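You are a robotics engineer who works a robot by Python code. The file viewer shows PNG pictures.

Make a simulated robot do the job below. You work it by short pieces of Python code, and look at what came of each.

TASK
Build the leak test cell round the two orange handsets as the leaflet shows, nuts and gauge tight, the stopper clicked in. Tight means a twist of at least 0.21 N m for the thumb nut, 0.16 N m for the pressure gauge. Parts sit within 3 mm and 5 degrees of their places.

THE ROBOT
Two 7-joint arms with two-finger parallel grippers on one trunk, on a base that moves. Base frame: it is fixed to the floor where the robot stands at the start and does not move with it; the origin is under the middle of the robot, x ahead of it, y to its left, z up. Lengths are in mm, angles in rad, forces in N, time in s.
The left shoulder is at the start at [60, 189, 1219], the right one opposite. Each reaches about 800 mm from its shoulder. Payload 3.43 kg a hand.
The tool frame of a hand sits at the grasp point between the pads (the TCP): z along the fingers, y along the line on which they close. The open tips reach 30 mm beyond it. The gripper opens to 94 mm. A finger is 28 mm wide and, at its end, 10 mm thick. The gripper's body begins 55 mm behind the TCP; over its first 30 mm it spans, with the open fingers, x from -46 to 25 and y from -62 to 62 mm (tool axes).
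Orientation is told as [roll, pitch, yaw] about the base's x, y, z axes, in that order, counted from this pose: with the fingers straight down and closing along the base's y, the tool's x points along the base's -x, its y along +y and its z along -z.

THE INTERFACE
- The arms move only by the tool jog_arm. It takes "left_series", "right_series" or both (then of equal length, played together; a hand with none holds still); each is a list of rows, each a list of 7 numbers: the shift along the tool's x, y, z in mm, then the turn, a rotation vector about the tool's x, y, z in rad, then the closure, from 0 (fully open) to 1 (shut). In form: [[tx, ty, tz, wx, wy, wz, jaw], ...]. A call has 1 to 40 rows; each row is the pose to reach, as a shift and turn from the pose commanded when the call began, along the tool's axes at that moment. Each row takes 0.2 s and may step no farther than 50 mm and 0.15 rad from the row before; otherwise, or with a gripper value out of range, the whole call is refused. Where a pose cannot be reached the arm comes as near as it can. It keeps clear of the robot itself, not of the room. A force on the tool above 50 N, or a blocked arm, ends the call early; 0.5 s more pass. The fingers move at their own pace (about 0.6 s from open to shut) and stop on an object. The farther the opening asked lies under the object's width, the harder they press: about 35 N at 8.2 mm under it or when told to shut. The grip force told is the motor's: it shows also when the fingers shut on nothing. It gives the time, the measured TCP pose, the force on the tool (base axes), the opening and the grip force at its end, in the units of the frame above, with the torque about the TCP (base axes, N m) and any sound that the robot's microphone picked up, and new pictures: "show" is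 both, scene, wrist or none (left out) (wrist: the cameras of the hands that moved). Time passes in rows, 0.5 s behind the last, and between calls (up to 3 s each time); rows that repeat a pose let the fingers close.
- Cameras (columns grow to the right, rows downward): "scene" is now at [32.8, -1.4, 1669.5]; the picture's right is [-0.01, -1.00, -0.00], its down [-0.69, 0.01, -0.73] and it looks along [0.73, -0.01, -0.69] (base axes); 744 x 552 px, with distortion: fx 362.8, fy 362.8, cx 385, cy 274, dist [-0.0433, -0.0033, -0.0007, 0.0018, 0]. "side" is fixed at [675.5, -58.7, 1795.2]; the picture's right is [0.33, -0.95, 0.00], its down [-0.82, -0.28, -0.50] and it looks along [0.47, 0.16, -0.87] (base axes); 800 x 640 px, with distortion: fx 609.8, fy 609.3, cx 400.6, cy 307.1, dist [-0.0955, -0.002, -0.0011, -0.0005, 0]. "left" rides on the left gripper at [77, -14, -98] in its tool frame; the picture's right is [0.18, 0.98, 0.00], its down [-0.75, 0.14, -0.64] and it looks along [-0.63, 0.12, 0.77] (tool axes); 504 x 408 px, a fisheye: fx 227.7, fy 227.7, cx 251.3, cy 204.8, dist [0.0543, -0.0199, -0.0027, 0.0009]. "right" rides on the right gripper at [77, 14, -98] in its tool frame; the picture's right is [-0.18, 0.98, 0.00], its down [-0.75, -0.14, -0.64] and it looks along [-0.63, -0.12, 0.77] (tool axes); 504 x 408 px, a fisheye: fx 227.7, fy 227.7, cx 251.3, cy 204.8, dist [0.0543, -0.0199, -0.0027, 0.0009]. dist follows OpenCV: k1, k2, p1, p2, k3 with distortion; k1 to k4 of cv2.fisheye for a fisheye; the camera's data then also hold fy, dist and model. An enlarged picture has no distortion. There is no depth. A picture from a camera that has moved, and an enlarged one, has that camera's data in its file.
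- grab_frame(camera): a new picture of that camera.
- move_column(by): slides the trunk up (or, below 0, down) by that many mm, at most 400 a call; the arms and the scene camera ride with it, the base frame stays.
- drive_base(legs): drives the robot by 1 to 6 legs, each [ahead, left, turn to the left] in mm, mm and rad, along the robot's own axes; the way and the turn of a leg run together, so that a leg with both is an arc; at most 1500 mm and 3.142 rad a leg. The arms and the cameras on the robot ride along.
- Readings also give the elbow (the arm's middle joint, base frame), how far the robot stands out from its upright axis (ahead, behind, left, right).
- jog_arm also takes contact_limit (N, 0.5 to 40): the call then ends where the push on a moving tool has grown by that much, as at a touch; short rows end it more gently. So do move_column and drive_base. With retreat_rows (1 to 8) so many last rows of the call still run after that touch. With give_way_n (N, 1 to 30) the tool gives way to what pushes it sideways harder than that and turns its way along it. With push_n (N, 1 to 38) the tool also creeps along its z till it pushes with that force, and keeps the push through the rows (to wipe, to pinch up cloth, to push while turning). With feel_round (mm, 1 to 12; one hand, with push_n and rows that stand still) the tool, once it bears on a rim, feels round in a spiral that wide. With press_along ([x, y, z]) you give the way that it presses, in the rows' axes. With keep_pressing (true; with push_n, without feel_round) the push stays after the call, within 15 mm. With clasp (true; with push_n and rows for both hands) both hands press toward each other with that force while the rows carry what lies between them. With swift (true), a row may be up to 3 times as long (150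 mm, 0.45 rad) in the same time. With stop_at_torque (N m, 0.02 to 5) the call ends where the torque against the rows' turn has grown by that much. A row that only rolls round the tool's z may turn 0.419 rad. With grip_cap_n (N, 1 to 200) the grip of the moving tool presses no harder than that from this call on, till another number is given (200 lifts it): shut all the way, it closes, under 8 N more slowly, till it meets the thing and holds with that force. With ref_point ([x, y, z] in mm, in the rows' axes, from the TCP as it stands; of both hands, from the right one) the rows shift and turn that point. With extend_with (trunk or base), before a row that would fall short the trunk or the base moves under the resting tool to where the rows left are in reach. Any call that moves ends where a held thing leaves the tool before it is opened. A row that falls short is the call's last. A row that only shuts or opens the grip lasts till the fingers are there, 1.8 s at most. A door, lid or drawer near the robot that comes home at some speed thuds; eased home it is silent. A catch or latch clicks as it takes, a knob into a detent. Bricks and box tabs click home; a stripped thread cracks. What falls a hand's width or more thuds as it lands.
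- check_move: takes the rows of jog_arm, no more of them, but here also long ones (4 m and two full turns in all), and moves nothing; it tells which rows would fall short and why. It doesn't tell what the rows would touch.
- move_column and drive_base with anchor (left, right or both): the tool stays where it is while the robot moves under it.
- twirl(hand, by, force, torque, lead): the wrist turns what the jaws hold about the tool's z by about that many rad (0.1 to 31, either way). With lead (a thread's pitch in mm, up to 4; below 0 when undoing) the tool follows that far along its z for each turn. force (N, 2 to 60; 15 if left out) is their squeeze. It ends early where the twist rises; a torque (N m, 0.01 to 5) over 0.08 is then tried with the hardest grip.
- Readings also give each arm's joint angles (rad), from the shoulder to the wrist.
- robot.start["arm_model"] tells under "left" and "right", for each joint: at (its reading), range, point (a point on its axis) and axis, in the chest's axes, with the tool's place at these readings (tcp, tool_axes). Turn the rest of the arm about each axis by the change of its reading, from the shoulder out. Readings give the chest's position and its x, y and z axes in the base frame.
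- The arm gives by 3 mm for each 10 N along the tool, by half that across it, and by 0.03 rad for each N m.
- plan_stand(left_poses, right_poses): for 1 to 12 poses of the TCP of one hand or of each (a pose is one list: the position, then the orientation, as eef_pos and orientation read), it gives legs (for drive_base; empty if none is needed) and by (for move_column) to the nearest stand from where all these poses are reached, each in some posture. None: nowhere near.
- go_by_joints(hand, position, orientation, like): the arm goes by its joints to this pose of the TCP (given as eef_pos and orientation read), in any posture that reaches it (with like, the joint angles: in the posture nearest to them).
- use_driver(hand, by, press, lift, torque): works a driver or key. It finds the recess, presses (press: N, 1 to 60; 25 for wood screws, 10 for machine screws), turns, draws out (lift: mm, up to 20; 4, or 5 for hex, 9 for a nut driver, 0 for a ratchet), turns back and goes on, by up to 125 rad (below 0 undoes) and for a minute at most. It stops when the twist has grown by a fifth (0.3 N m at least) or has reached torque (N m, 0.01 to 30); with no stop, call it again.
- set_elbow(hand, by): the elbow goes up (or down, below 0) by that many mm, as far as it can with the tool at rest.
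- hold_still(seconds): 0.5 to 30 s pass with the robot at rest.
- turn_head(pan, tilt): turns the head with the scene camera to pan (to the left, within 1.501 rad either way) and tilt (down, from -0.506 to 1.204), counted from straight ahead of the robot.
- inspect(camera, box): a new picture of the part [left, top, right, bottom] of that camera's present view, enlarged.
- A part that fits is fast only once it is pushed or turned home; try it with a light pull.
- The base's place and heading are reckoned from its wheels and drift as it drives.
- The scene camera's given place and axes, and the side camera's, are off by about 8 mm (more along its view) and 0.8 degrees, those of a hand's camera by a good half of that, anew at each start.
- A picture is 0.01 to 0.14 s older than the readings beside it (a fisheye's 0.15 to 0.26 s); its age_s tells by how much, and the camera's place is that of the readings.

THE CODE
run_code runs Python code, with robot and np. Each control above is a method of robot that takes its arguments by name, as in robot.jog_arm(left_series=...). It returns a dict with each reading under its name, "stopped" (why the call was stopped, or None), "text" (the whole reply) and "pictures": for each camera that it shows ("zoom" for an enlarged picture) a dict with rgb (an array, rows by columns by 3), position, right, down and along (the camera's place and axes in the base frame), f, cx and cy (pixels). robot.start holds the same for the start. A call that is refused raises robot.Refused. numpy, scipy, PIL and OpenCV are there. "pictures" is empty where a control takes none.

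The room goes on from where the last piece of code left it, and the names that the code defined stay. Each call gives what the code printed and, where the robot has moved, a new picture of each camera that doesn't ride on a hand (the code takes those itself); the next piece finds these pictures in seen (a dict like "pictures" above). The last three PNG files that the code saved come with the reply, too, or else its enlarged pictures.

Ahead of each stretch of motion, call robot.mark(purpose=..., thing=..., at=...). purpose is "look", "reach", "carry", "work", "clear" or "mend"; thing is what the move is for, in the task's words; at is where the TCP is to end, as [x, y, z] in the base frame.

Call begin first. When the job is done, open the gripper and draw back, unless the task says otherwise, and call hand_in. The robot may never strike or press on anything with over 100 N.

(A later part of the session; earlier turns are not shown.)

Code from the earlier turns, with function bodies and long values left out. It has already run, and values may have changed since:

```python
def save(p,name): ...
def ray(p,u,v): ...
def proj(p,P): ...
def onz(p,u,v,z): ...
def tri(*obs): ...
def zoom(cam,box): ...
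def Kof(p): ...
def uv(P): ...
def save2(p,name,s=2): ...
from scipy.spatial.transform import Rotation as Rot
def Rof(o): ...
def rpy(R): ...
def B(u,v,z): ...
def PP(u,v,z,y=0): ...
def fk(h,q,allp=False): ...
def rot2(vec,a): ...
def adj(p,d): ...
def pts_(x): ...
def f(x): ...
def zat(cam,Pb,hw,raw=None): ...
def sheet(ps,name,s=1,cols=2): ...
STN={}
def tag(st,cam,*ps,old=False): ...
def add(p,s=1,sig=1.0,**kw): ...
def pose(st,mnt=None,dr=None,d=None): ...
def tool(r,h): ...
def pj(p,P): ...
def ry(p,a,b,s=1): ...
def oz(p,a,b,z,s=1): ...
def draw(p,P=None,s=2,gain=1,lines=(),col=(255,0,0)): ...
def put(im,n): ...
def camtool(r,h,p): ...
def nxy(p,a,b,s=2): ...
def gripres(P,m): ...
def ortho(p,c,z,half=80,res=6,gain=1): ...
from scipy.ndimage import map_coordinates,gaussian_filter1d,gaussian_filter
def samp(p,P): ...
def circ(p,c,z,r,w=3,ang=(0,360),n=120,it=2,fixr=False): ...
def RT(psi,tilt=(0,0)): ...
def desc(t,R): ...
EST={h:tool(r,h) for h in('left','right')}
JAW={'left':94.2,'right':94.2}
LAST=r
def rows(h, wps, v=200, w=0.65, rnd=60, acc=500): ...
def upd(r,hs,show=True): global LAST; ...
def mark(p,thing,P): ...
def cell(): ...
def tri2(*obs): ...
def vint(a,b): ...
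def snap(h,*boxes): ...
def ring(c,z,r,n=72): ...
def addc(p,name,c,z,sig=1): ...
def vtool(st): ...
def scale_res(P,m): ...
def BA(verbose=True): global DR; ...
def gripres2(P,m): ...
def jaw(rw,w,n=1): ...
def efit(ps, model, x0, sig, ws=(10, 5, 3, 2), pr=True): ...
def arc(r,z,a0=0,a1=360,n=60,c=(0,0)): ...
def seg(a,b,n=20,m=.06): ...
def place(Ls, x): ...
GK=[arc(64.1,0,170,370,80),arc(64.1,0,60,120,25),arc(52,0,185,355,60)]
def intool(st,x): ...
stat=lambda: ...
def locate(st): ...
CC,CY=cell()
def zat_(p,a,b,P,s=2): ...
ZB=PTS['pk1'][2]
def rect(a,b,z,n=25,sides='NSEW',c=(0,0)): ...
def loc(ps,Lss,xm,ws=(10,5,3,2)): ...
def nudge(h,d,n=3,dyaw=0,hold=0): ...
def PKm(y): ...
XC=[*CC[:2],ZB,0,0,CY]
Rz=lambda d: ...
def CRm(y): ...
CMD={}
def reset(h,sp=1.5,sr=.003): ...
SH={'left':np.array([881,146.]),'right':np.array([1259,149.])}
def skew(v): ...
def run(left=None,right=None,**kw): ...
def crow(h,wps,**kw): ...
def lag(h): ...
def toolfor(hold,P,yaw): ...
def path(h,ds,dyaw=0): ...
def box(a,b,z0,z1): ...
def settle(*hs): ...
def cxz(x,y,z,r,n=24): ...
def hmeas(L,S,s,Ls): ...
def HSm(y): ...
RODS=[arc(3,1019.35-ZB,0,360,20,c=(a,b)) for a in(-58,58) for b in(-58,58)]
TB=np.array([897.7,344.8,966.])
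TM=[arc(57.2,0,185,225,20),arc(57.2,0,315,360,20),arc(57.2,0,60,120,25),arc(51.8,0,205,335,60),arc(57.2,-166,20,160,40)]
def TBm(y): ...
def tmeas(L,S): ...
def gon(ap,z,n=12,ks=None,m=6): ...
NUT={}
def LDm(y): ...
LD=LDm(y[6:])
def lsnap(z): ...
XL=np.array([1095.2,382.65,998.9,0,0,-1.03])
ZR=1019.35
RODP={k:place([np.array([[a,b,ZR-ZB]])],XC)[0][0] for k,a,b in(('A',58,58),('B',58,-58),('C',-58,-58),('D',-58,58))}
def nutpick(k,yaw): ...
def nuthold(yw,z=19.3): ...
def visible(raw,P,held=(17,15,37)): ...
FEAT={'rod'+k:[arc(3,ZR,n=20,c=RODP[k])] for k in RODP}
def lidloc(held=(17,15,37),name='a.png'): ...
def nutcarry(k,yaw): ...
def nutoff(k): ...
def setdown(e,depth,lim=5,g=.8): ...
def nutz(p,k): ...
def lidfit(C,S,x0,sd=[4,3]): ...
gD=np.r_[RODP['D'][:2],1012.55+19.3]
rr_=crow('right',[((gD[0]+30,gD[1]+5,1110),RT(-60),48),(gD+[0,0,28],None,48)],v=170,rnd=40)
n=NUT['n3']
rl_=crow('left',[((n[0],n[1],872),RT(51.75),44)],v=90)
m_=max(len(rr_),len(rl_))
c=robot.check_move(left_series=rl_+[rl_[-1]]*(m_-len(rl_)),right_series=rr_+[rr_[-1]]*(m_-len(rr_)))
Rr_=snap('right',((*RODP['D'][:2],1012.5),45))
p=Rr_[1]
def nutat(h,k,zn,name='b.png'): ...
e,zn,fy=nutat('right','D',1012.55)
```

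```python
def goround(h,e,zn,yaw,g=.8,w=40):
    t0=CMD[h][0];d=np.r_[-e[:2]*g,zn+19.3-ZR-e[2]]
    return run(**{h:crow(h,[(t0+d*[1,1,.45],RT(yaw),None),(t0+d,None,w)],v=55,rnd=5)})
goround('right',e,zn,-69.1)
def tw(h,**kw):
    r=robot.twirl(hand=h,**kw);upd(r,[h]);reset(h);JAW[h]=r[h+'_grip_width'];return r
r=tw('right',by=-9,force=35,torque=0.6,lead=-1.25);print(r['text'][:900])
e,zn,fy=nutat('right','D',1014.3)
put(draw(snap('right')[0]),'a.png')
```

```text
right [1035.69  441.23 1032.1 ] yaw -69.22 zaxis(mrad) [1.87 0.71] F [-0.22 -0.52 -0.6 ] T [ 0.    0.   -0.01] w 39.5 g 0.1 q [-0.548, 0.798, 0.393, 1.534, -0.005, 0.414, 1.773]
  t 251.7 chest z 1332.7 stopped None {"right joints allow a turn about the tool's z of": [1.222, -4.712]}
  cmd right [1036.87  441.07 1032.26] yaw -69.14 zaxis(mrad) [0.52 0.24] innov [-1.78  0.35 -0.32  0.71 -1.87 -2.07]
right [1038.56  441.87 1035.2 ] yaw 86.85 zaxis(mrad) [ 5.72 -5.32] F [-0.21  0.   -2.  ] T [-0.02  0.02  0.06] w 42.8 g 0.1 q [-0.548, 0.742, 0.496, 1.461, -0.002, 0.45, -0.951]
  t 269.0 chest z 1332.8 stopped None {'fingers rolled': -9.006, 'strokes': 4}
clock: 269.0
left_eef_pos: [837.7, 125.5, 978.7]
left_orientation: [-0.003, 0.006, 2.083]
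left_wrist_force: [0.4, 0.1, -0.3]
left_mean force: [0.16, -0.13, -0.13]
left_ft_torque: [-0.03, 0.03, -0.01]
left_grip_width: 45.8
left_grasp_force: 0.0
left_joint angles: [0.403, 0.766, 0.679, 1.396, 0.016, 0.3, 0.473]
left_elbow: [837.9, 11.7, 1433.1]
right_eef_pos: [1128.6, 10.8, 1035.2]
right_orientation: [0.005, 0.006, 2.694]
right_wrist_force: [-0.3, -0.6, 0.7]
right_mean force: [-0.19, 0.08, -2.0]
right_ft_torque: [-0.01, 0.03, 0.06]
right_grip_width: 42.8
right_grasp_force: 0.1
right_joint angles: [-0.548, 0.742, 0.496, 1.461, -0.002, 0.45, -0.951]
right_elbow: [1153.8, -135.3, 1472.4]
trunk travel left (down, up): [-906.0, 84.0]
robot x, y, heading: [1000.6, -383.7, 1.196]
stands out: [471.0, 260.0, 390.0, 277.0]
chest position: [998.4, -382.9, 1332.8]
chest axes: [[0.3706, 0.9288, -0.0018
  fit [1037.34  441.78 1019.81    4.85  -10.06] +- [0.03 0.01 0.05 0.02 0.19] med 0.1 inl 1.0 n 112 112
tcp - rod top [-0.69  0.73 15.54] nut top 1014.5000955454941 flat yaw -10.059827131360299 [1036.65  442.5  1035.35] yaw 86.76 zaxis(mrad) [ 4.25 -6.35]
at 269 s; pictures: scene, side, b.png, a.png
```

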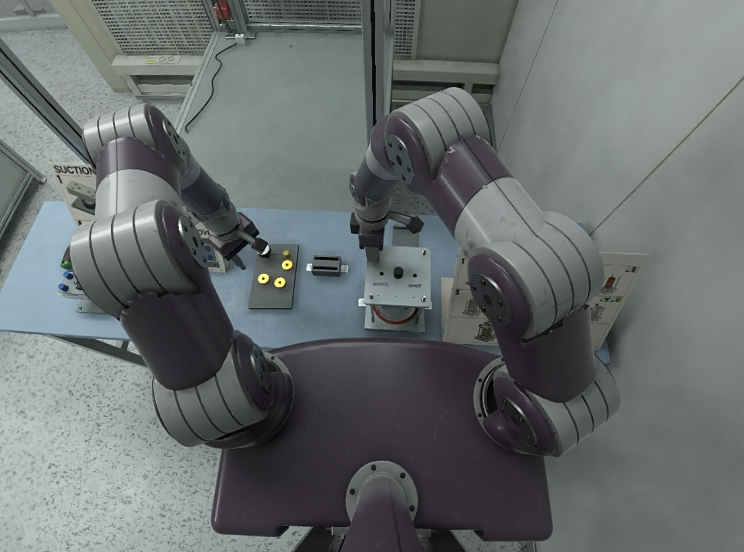

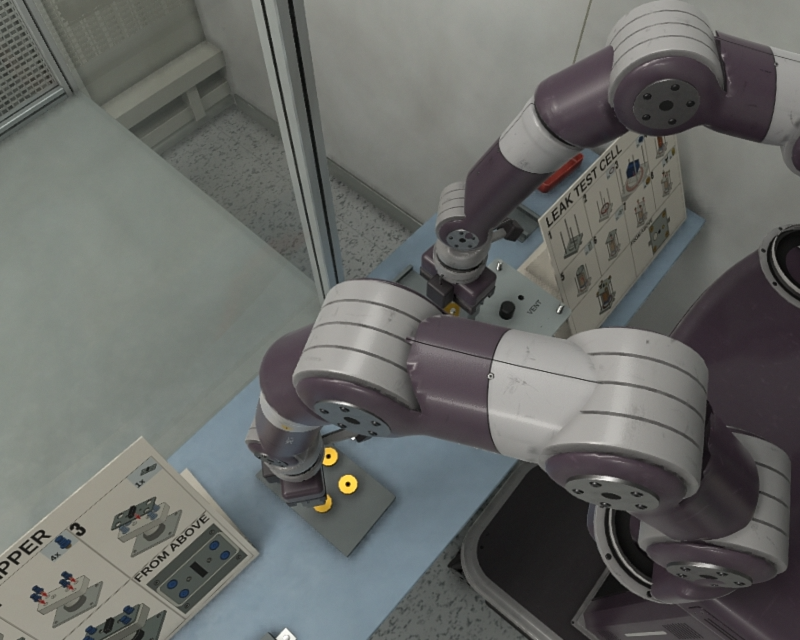

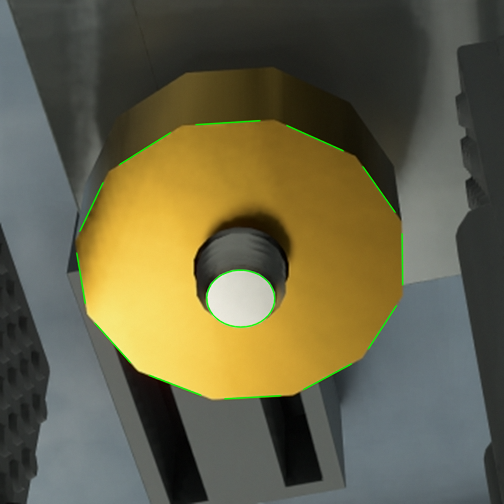

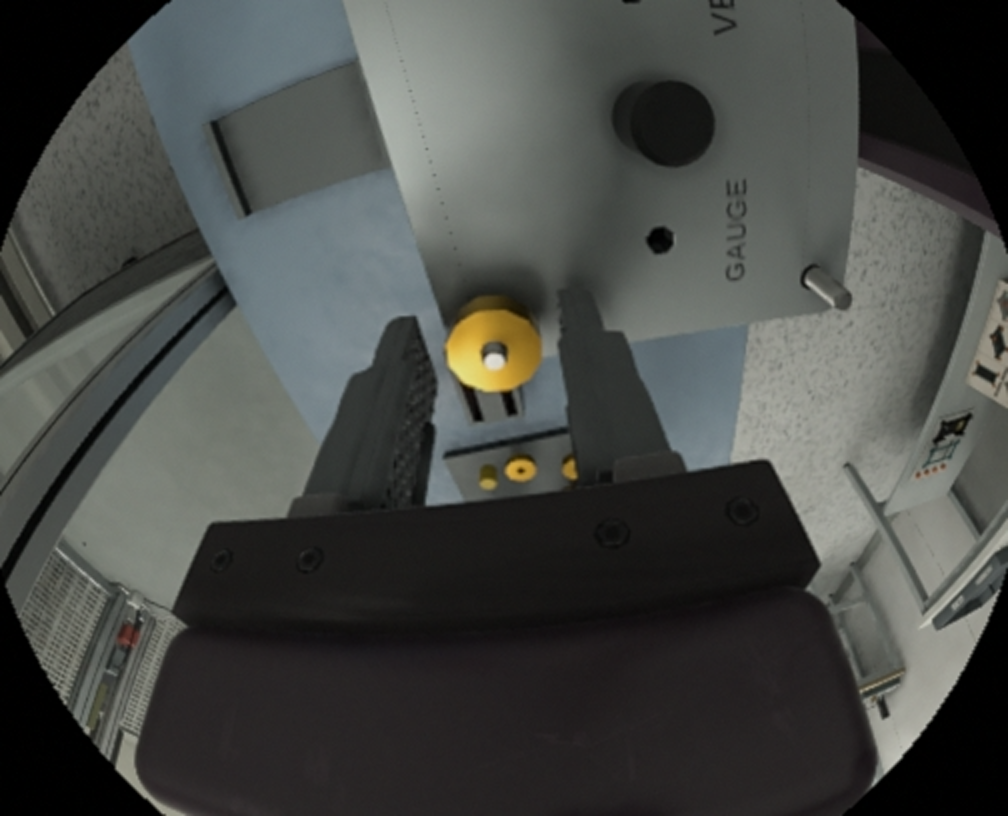

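```python
raw=snap('right',((*RODP['C'][:2],1005),40),((1075,383,999),45))
ls=[L_ for v in FEAT.values() for L_ in v]
put(np.hstack([draw(q,s=1,lines=ls) for q in raw[1:]]),'a.png')
C=snap('scene',((CC[0],CC[1],1000),62));S=snap('side',[440,250,580,362])
put(draw(C[1],s=1,lines=ls),'b.png');put(draw(S[1],s=1,lines=ls),'c.png')
```

```text
at 269 s; pictures: a.png, b.png, c.png
```

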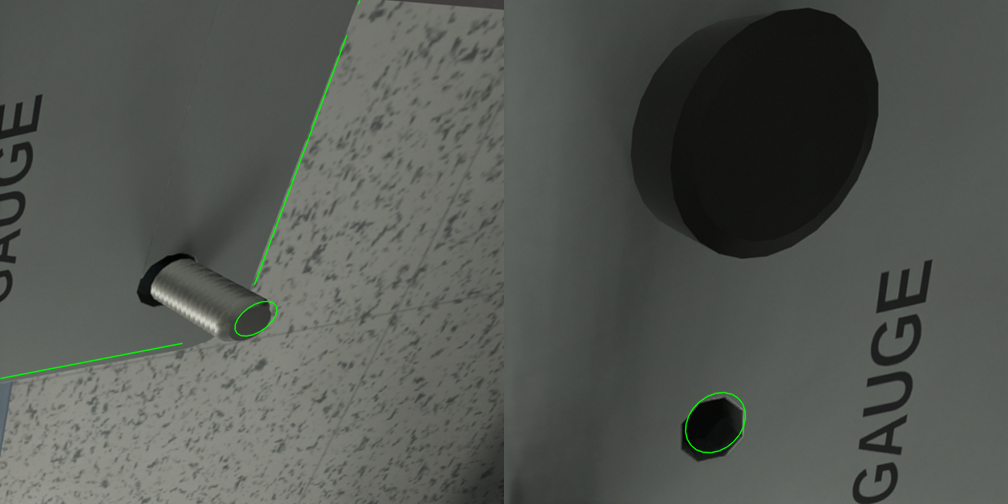

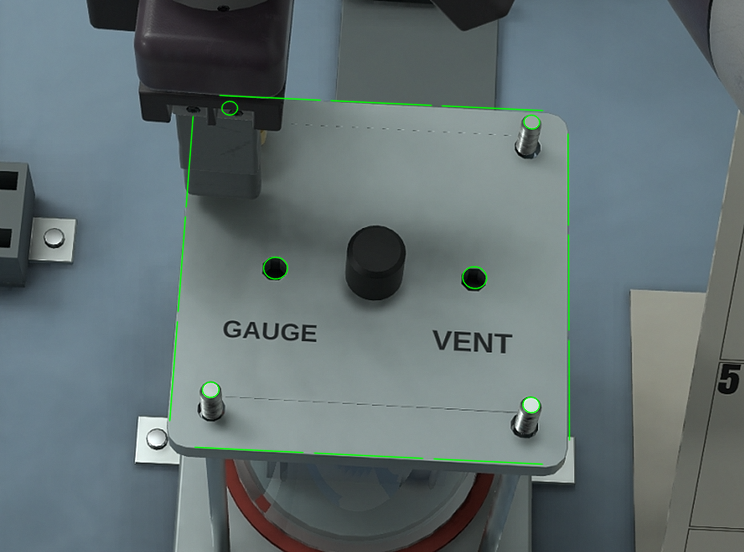

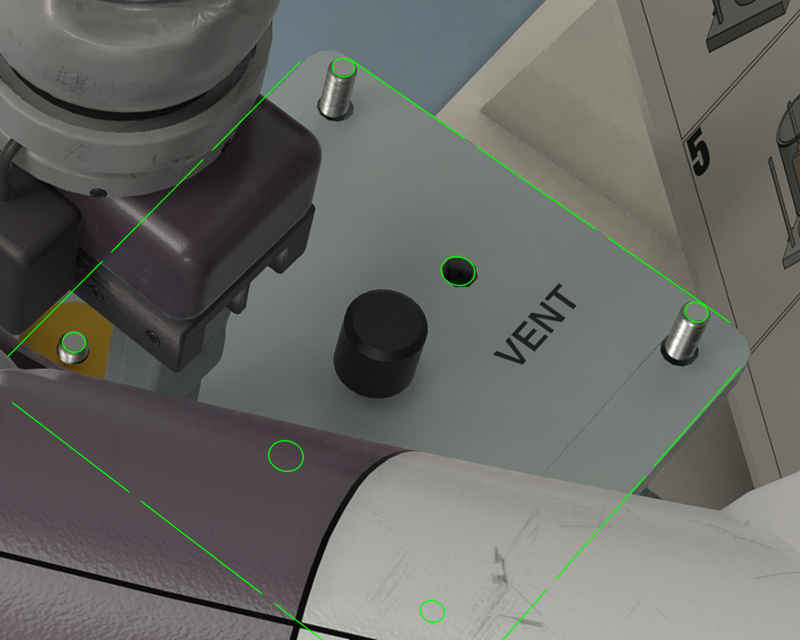

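```python
t0=CMD['right'][0]
rr_=crow('right',[(t0+[0,0,90],None,48),((1311,519,1140),RT(60),48)],v=190,rnd=45)
n=NUT['n3'];rl_=crow('left',[((n[0],n[1],872),RT(51.75),44)],v=65)
m_=max(len(rr_),len(rl_))
c=robot.check_move(left_series=rl_+[rl_[-1]]*(m_-len(rl_)),right_series=rr_+[rr_[-1]]*(m_-len(rr_)));print(len(rr_),len(rl_),c['text']);assert 'every row' in c['text']
mark('reach','thumb nut',(n[0],n[1],847))
run(left=rl_,right=rr_);settle('left')
C=snap('scene',((CC[0],CC[1],1000),62));loc([C[1]],[RODS],XC,ws=(12,6,3,2));S=snap('side',[440,250,580,362])
A_=[seg((-73.84,-40,0),(-73.84,35,0),25),seg((73.84,-60,0),(73.84,60,0),25),seg((-35,73.84,0),(45,73.84,0),25)];B_=[A_[1],seg((-30,73.84,0),(60,73.84,0),25)]
x=efit([C[1],S[1]],lambda x:[place(A_,x),place(B_,x)],XL,[2,2,3,40,40,.5],ws=(10,6,4,2))
x2=efit([C[1],S[1]],lambda x:[place(A_,x),place(B_,x)],XL,[2,2,.05,.1,.1,.5],ws=(10,6,4,2))
put(draw(C[1],s=1,lines=place(A_+LD[2:4],x2)),'a.png');put(draw(snap('left')[0],P=np.array([n[:3]])),'b.png')
```

```text
12 10 every row is in reach
left [723.4  437.86 872.9 ] yaw 51.85 zaxis(mrad) [ 5.95 -2.13] F [-0.52  0.22  0.5 ] T [0.01 0.04 0.  ] w 45.8 g 0.0 q [0.41, 1.131, 0.653, 1.133, 0.023, 0.229, 0.461]
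right [1308.5   518.73 1139.9 ] yaw 60.15 zaxis(mrad) [-2.97  2.86] F [-0.59 -0.14 -0.7 ] T [ 0.   -0.01 -0.01] w 47.0 g 0.0 q [0.129, 0.552, 0.403, 1.503, 0.003, 0.681, -1.168]
  t 272.5 chest z 1334.0 stopped None {"left joints allow a turn about the tool's z of": [3.491, -2.443], "right joints allow a turn about the tool's z of": [4.189, -1.745]}
  cmd left [723.99 436.71 872.62] yaw 51.80 zaxis(mrad) [ 2.85 -0.82] innov [-0.88  2.23  0.9  -2.14 -5.95  1.7 ]
  cmd right [1309.75  518.98 1139.87] yaw 60.08 zaxis(mrad) [-1.19  1.5 ] innov [-2.5  -0.27 -0.1   2.86  2.97  2.7 ]
  fit [1094.37  381.93  832.28    1.53    0.35   -0.96] +- [0.25 0.35 0.34 1.28 1.32 0.03] med 0.1 inl 1.0 n 80 80
  fit [1094.75  382.4   998.34   -1.85  -13.61   -1.43] +- [0.04 0.09 0.16 2.15 2.74 0.05] med 0.28 inl 0.94 n 125 125
  fit [1094.89  382.13  998.93   -0.01   -0.02   -1.3 ] +- [0.03 0.03 0.04 0.1  0.1  0.05] med 0.27 inl 0.86 n 125 125
at 273 s; pictures: scene, side, a.png, b.png
```

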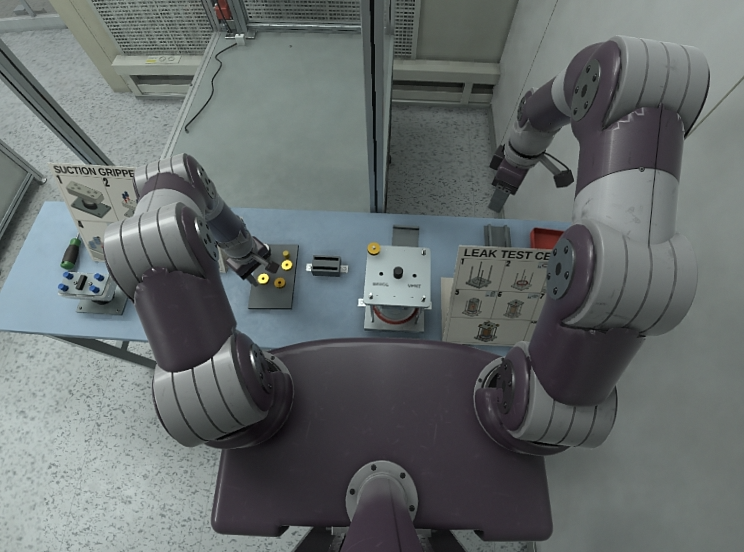

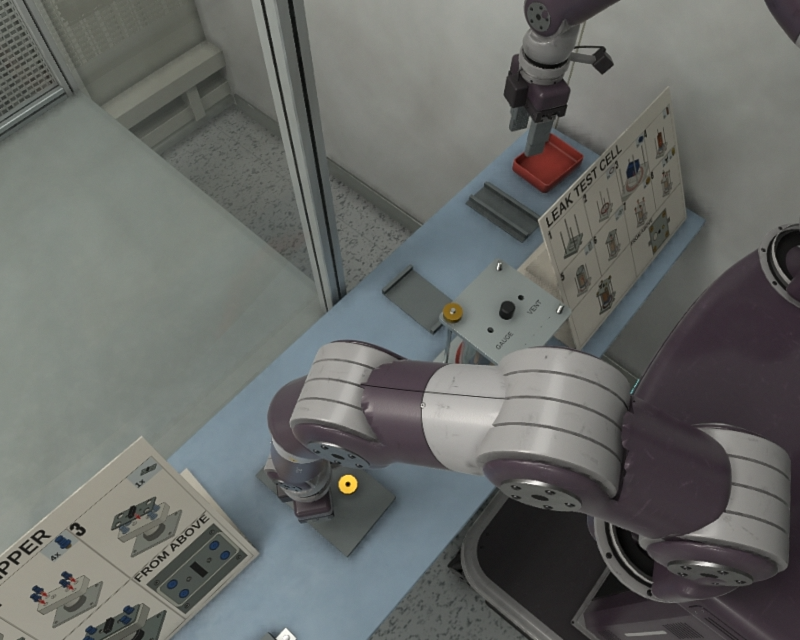

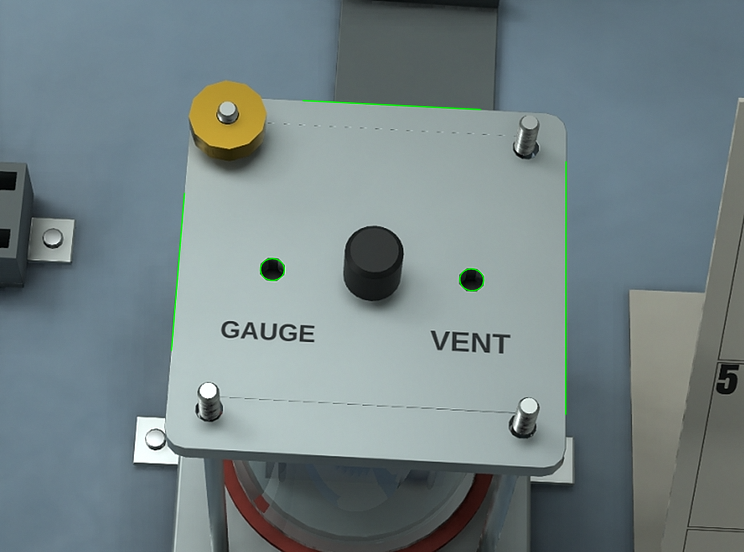

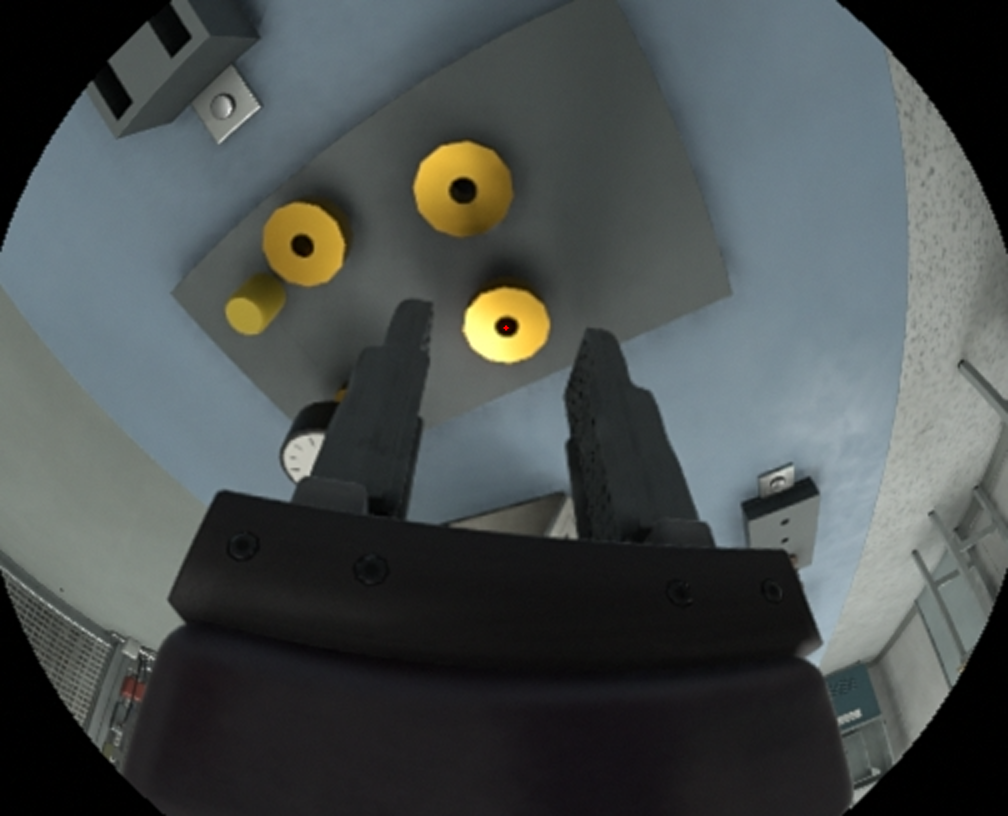

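```python
def relid(xn):
    global XL,FEAT
    for k in FEAT:
        if not k.startswith('rod'): FEAT[k]=place([(L_-XL[:3])@Rz(XL[5]) for L_ in FEAT[k]],xn)
    XL=np.array(xn,float)
relid([1094.89,382.13,998.9,0,0,-1.3])
HNu=nutpick('n3',51.75)
def chk(h,P,yaws):
    t0,R0_=CMD[h];rw=[]
    for p_,y in [(np.r_[t0[:2],1095],None),(np.r_[P[:2],1095],yaws[0])]+[(P,y) for y in yaws]:
        w=[0,0,0] if y is None else Rot.from_matrix(R0_.T@RT(y)).as_rotvec()
        rw.append([*map(float,R0_.T@(p_-t0)),*map(float,w),.8])
    print(robot.check_move(**{h+'_series':rw})['text'])
chk('left',np.r_[RODP['B'][:2],1034],list(range(80,-121,-20)))
```

```text
fit [723.05 435.6  825.53  -0.02   0.01  -8.39] +- [0.04 0.02 0.08 0.49 0.49 0.25] med 0.09 inl 0.98 n 92 92
to nut [  0.25  -1.52 -25.56]
left [723.7  436.36 844.2 ] yaw 51.85 zaxis(mrad) [1.4  0.17] F [-0.11 -0.22  0.17] T [-0.02  0.01  0.01] w 27.9 g 34.8 q [0.408, 1.234, 0.634, 1.058, 0.0, 0.215, 0.483]
  t 274.9 chest z 1334.0 stopped None {"left joints allow a turn about the tool's z of": [3.491, -2.443]}
  cmd left [724.05 435.79 845.88] yaw 51.78 zaxis(mrad) [0.43 0.12] innov [-0.49  0.87 -2.86  0.17 -1.4   1.7 ]
  fit [722.93 434.58 827.87   2.49   2.59  -8.54] +- [0.09 0.04 0.14 2.07 2.43 0.27] med 0.11 inl 0.94 n 79 92
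nut in tool [-0.09 -0.17 16.87] [    3.       0.95 -1000.  ]
every row is in reach
at 275 s; pictures: scene, side, c.png
```

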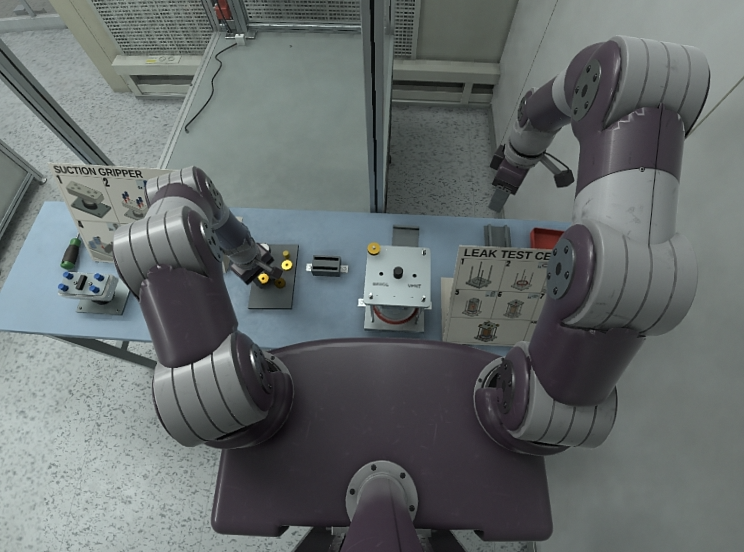

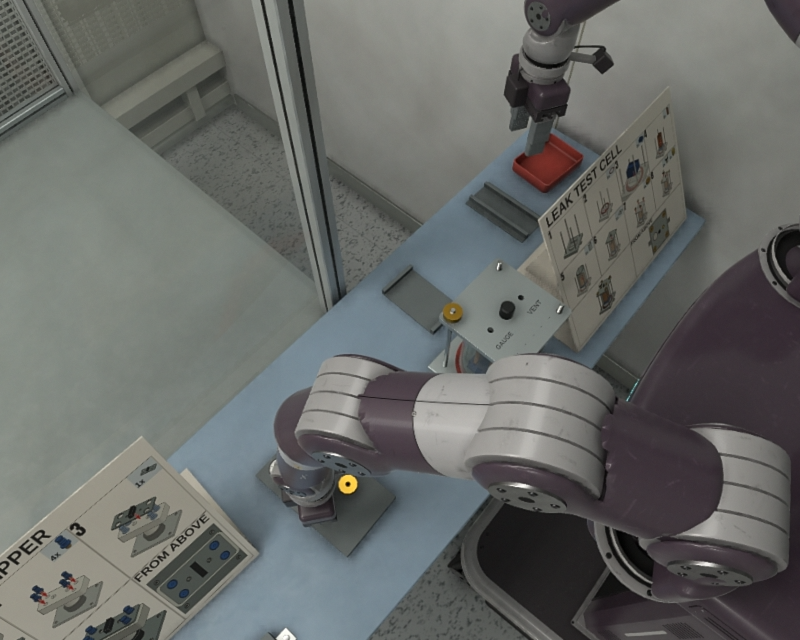

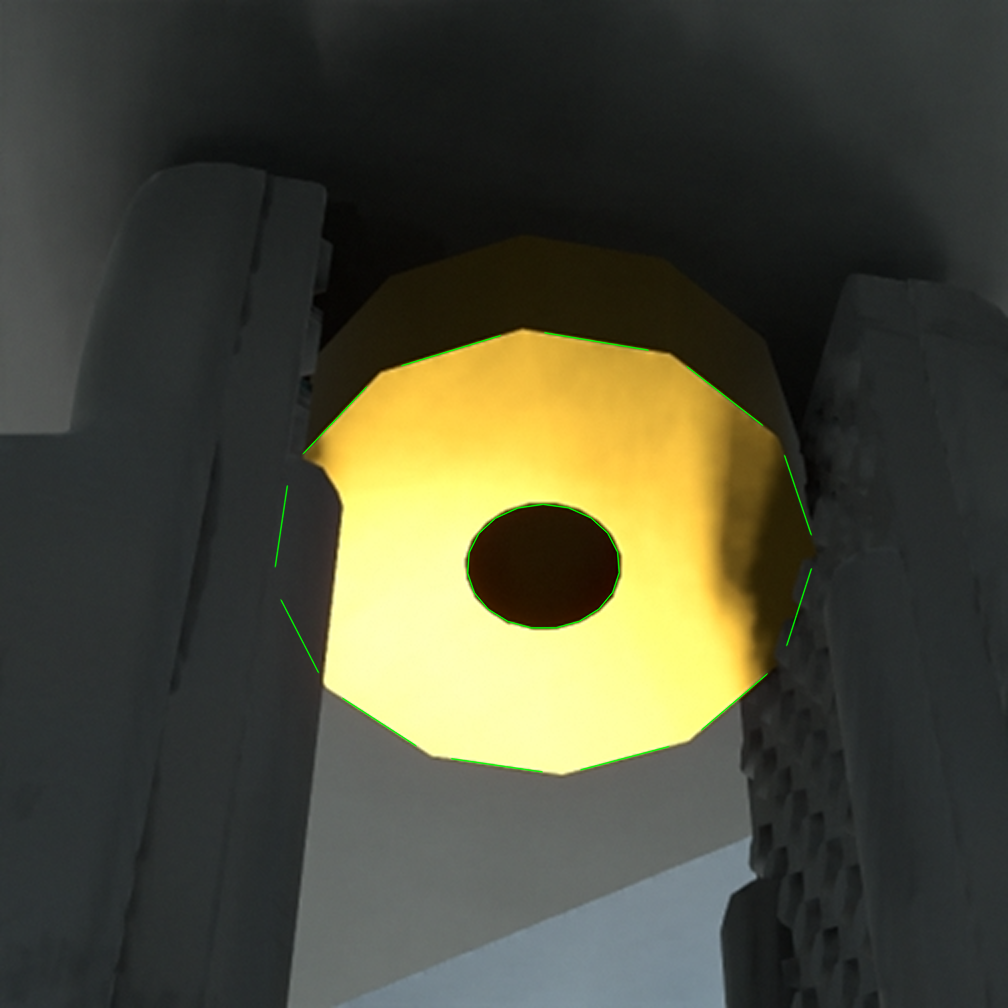

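```python
e=nutcarry('B',60)
HNu=nuthold(-8.5+60-51.75,17)
e=nutoff('B')
```

```text
18 every row is in reach
left [1154.24  322.78 1055.4 ] yaw 59.64 zaxis(mrad) [-5.03  5.26] F [-0.39 -0.38  0.2 ] T [-0.02 -0.01 -0.01] w 27.9 g 34.8 q [-0.871, 0.487, 0.688, 1.614, -0.016, 0.349, 1.913]
  t 279.6 chest z 1333.4 stopped None {"left joints allow a turn about the tool's z of": [4.887, -1.047]}
  cmd left [1152.41  322.23 1055.63] yaw 59.93 zaxis(mrad) [-1.78  1.29] innov [ 2.6   0.05 -1.22  5.25  5.05 -6.3 ]
rodA e02   fit [1095.56  379.69  999.31   -2.07   -0.4     0.02] +- [0.43 0.82 0.73 1.45 1.83 0.16] med 0.2 inl 0.84 n 32 32
  L97 [1153.96  322.26 1054.23] yaw 59.71 zaxis(mrad) [-3.32  4.81]
  actual-cmd tang 0.99 rad 1.19 z -1.40
nut bottom - rod top [ 2.21 -0.31  2.61]
  fit [1154.62  320.21 1037.89    1.49   -0.38   -0.76] +- [0.1  0.03 0.15 2.13 2.55 0.28] med 0.19 inl 0.73 n 83 92
nut in tool [-0.07 -0.2  16.9 ] [  -3.49    0.59 -999.99]
rodA e02   fit [1095.49  379.86  999.15   -2.13   -0.37    0.03] +- [0.43 0.81 0.73 1.46 1.83 0.16] med 0.16 inl 0.81 n 32 32
  L99 [1154.01  322.07 1054.38] yaw 59.70 zaxis(mrad) [-3.3   4.87]
  actual-cmd tang 1.17 rad 1.10 z -1.24
nut bottom - rod top [ 2.31 -0.48  2.74]
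at 280 s; pictures: scene, side, c.png, a.png
```

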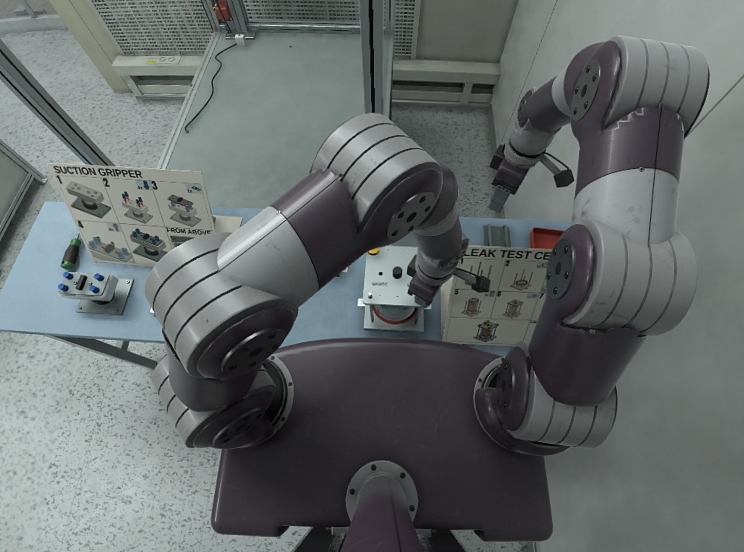

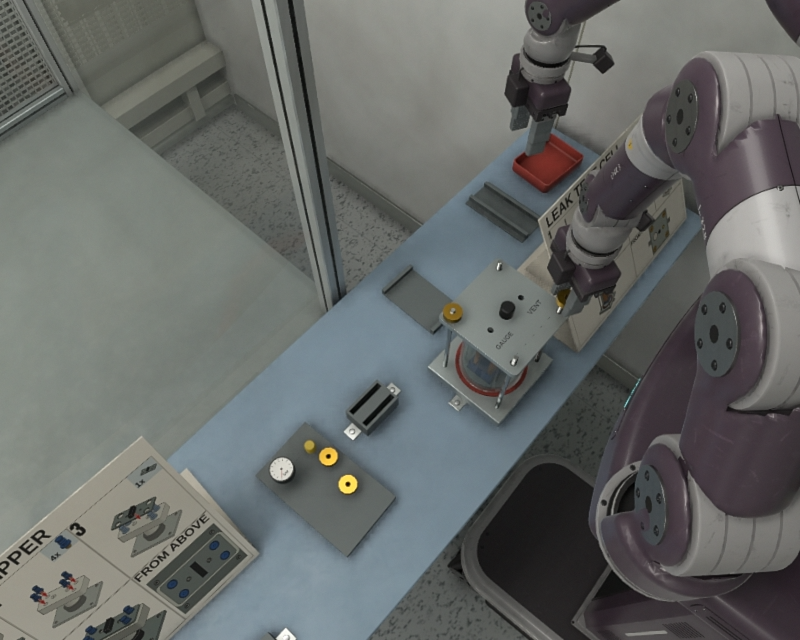

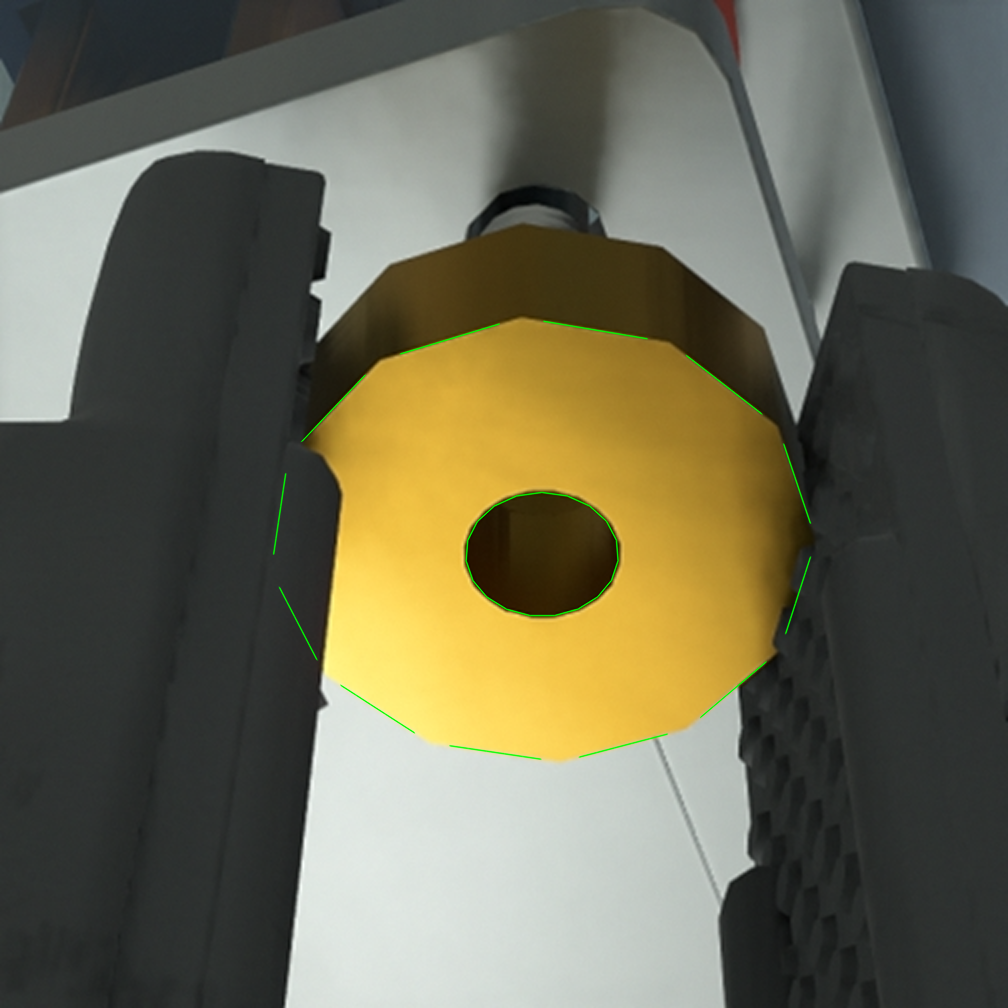

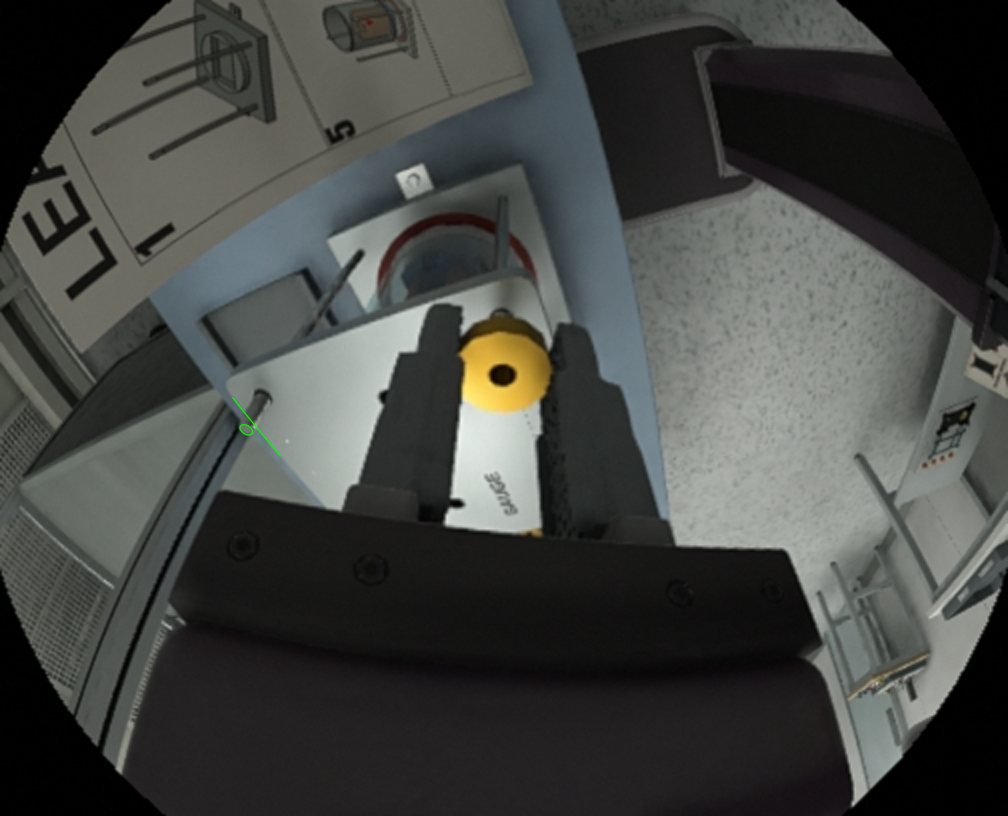

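```python
HW=73.84
def edges(sides=range(4),step=16):
    out={}
    for s in sides:
        for a in np.arange(-64,64,step): out['e%d_%d'%(s,a)]=place([seg((a,HW,0),(a+step,HW,0),8)@Rz(90*s).T],XL)
    return out
def lidloc2(held=(17,15,37),h='left',nuts='D',name='a.png',extra={}):
    raw=snap(h)[0];ps=[];Lss=[];t,R=vtool(raw['st']);tE,RE=EST[h]
    Fs={**{k:v for k,v in FEAT.items() if k[0]!='e'},**edges(),**extra}
    # start from the last estimate
    Q=R@RE.T;rv=Rot.from_matrix(Q).as_rotvec();x0=np.r_[Q@(XL[:3]-tE)+t,rv[:2]*1000,np.degrees(rv[2])];cam=pose(raw['st'])[0]
    for k,Ls in Fs.items():
        P=np.concatenate(Ls)
        if visible(raw,P,held).mean()<.9: continue
        Sg=cam+np.linspace(.6,.995,120)[:,None,None]*(P-cam)[None]
        if not k.startswith('rod') and any(((np.linalg.norm(Sg[...,:2]-c_[:2],axis=2)<r_)&(Sg[...,2]<z_)).any() for c_,r_,z_ in [(RODP[n],16.5,1016) for n in nuts]+[(RODP[n],5,1020) for n in 'ABCD']+[(XL,12.5,1023)]): continue
        q=pj(raw,P);c=(q.max(0)+q.min(0))/2;hw=max(40,(q.max(0)-q.min(0)).max()/2+8)
        p=zoom(h,[int(max(0,c[0]-hw)),int(max(0,c[1]-hw)),int(min(504,c[0]+hw)),int(min(408,c[1]+hw))]);p['st']=raw['st'];ps.append(p);Lss.append([L_-XL[:3] for L_ in Ls]);print(k,end=' ')
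    x=efit(ps,lambda x:[place(Ls,x) for Ls in Lss],x0,[2.5,2.5,1.5,3,3,.25],ws=(10,6,4,2));st=raw['st']
    Q=(Rot.from_rotvec([x[3]/1000,x[4]/1000,0])*Rot.from_euler('z',x[5],degrees=True)).inv();t,R=pose(st)
    STN[st]['d']=np.r_[Q.apply(t-x[:3])+XL[:3]-t,Q.as_rotvec()];EST[h]=vtool(st);print(' ',st,desc(*EST[h]));lag(h)
    put(draw(raw,lines=[L_+XL[:3] for Ls in Lss for L_ in Ls]),name);return st
st=lidloc2();t,R=EST['left'];e=t+R@(HNu[0]+[0,0,15.4])-RODP['B'];print(e)
p=snap('left',(np.r_[RODP['B'][:2],1003],36))[1];p['st']=st
aa=np.linspace(0,6.283,40);cir=lambda c,r:np.array(c)+np.stack([r*np.cos(aa),r*np.sin(aa),0*aa],1)
put(draw(p,lines=[cir(np.r_[RODP['B'][:2],998.9],4)]+place([cir((58,-58,0),5)],XL)+[L_ for v in edges().values() for L_ in v]),'b.png')
S=snap('side',(RODP['B'],25));put(draw(S[1],s=1,lines=[cir(RODP['B'],3),cir(t+R@HNu[0],14.7)]),'c.png')
```

```text
rodA e0_16 e3_-64 e3_-48 e3_-32 e3_-16 e3_0   fit [1094.79  381.08  998.18   -4.47   -0.67    0.04] +- [0.12 0.34 0.44 1.65 2.4  0.05] med 0.1 inl 0.99 n 68 68
  L100 [1154.72  320.72 1055.19] yaw 59.69 zaxis(mrad) [-3.59  7.21]
  actual-cmd tang 2.65 rad 0.76 z -0.43
[ 3.01 -1.76  3.55]
at 280 s; pictures: a.png, b.png, c.png
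```

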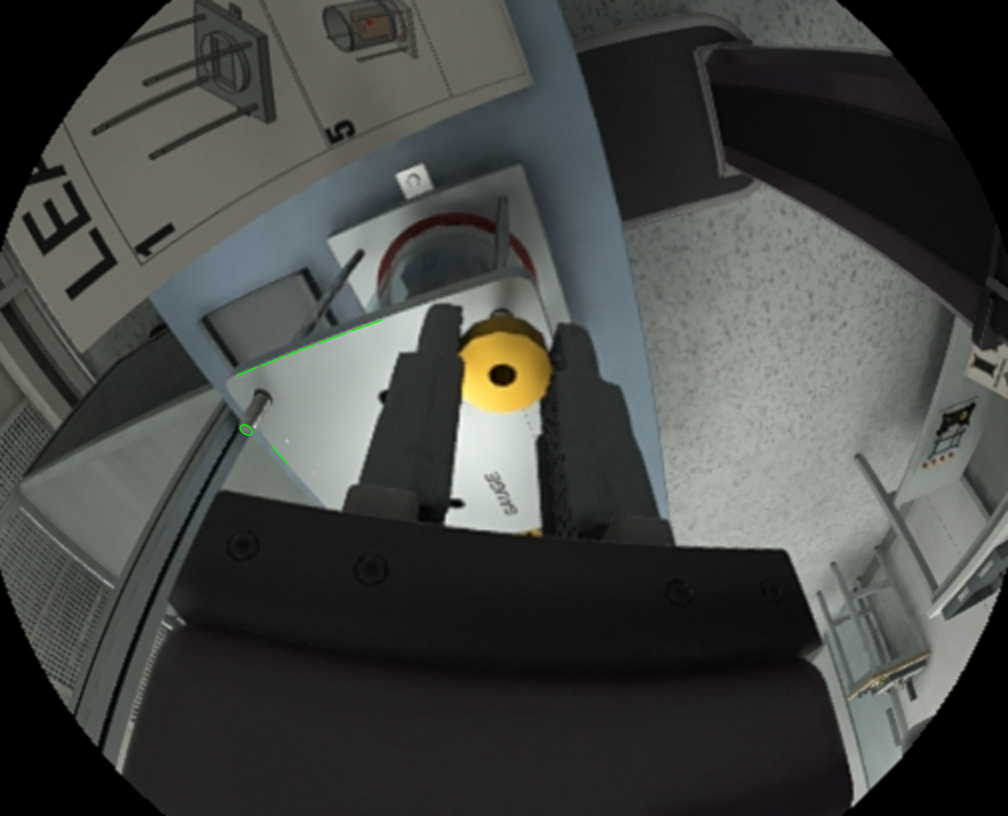

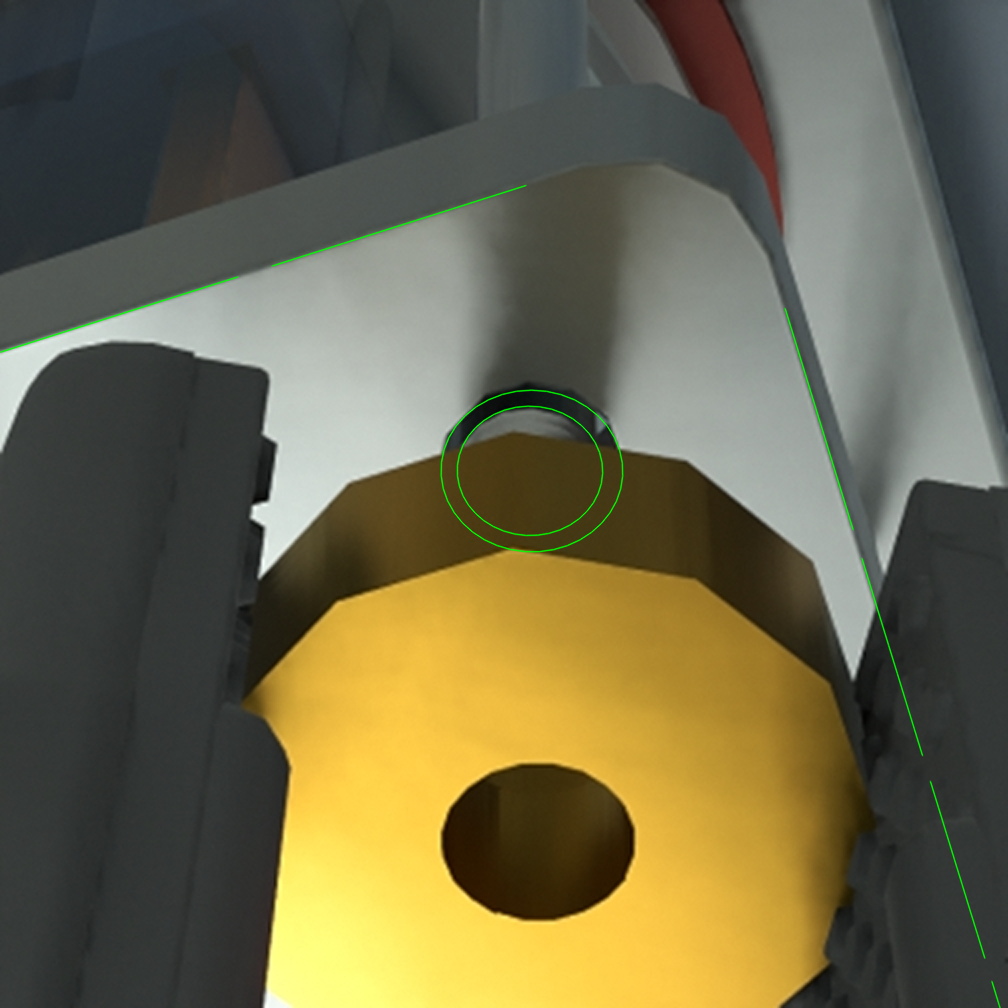

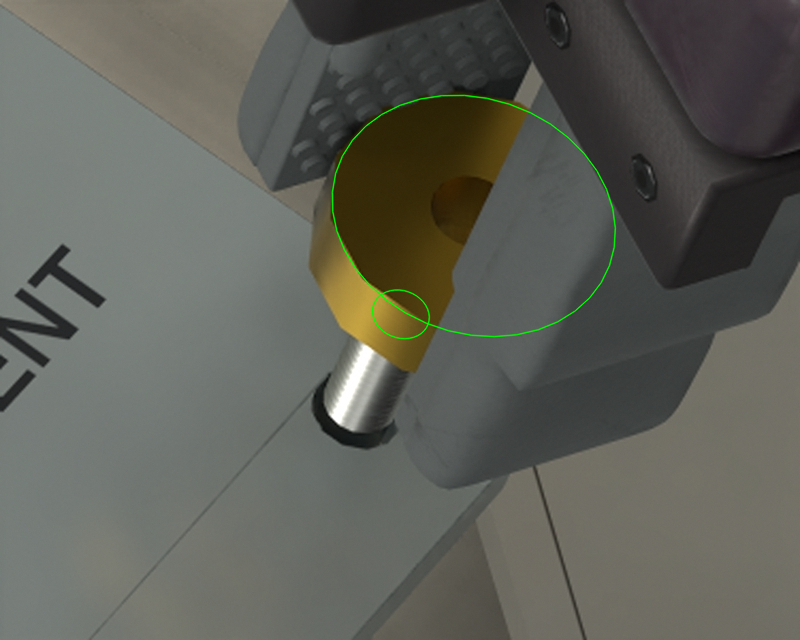

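```python
r=setdown(e,18.6,lim=7,g=.75)
st=lidloc2();t,R=EST['left'];e=t+R@(HNu[0]+[0,0,15.4])-RODP['B'];print(e)
p=snap('left',(np.r_[RODP['B'][:2],1015],36))[1];p['st']=st
put(draw(p,lines=[cir(RODP['B'],3)]),'b.png')
```

```text
left [1150.5   323.72 1037.5 ] yaw 59.52 zaxis(mrad) [ 0.86 -0.51] F [ 4.47 -2.69 -0.9 ] T [-0.09 -0.1   0.  ] w 27.0 g 35.2 q [-0.853, 0.531, 0.705, 1.593, 0.005, 0.309, 1.873]
  t 283.9 chest z 1334.0 stopped stopped in row 16 (left hand): the force on the tool changed by as much as was asked; the commanded pose now lies on the row's line, as far along as the tool got {"left joints allow a turn about the tool's z of": [4.887, -1.047], 'stopped in row 16 (left hand)': "the force on the tool changed by as much as was asked; the commanded pose now lies on the row's line, as far along as the tool got"}
[3.26, -4.75, -0.3]
e3_-64 e3_-48 e3_-32 e3_-16 e3_0   fit [1095.13  381.88  999.67    1.07   -0.89    0.27] +- [0.64 2.5  1.45 2.87 3.   0.08] med 0.08 inl 1.0 n 40 40
  L103 [1150.56  323.59 1037.49] yaw 59.73 zaxis(mrad) [ 2.41 -4.67]
  actual-cmd tang 0.14 rad -0.04 z -0.01
[ -0.96   0.73 -14.15]
at 284 s; pictures: scene, side, a.png, b.png
```

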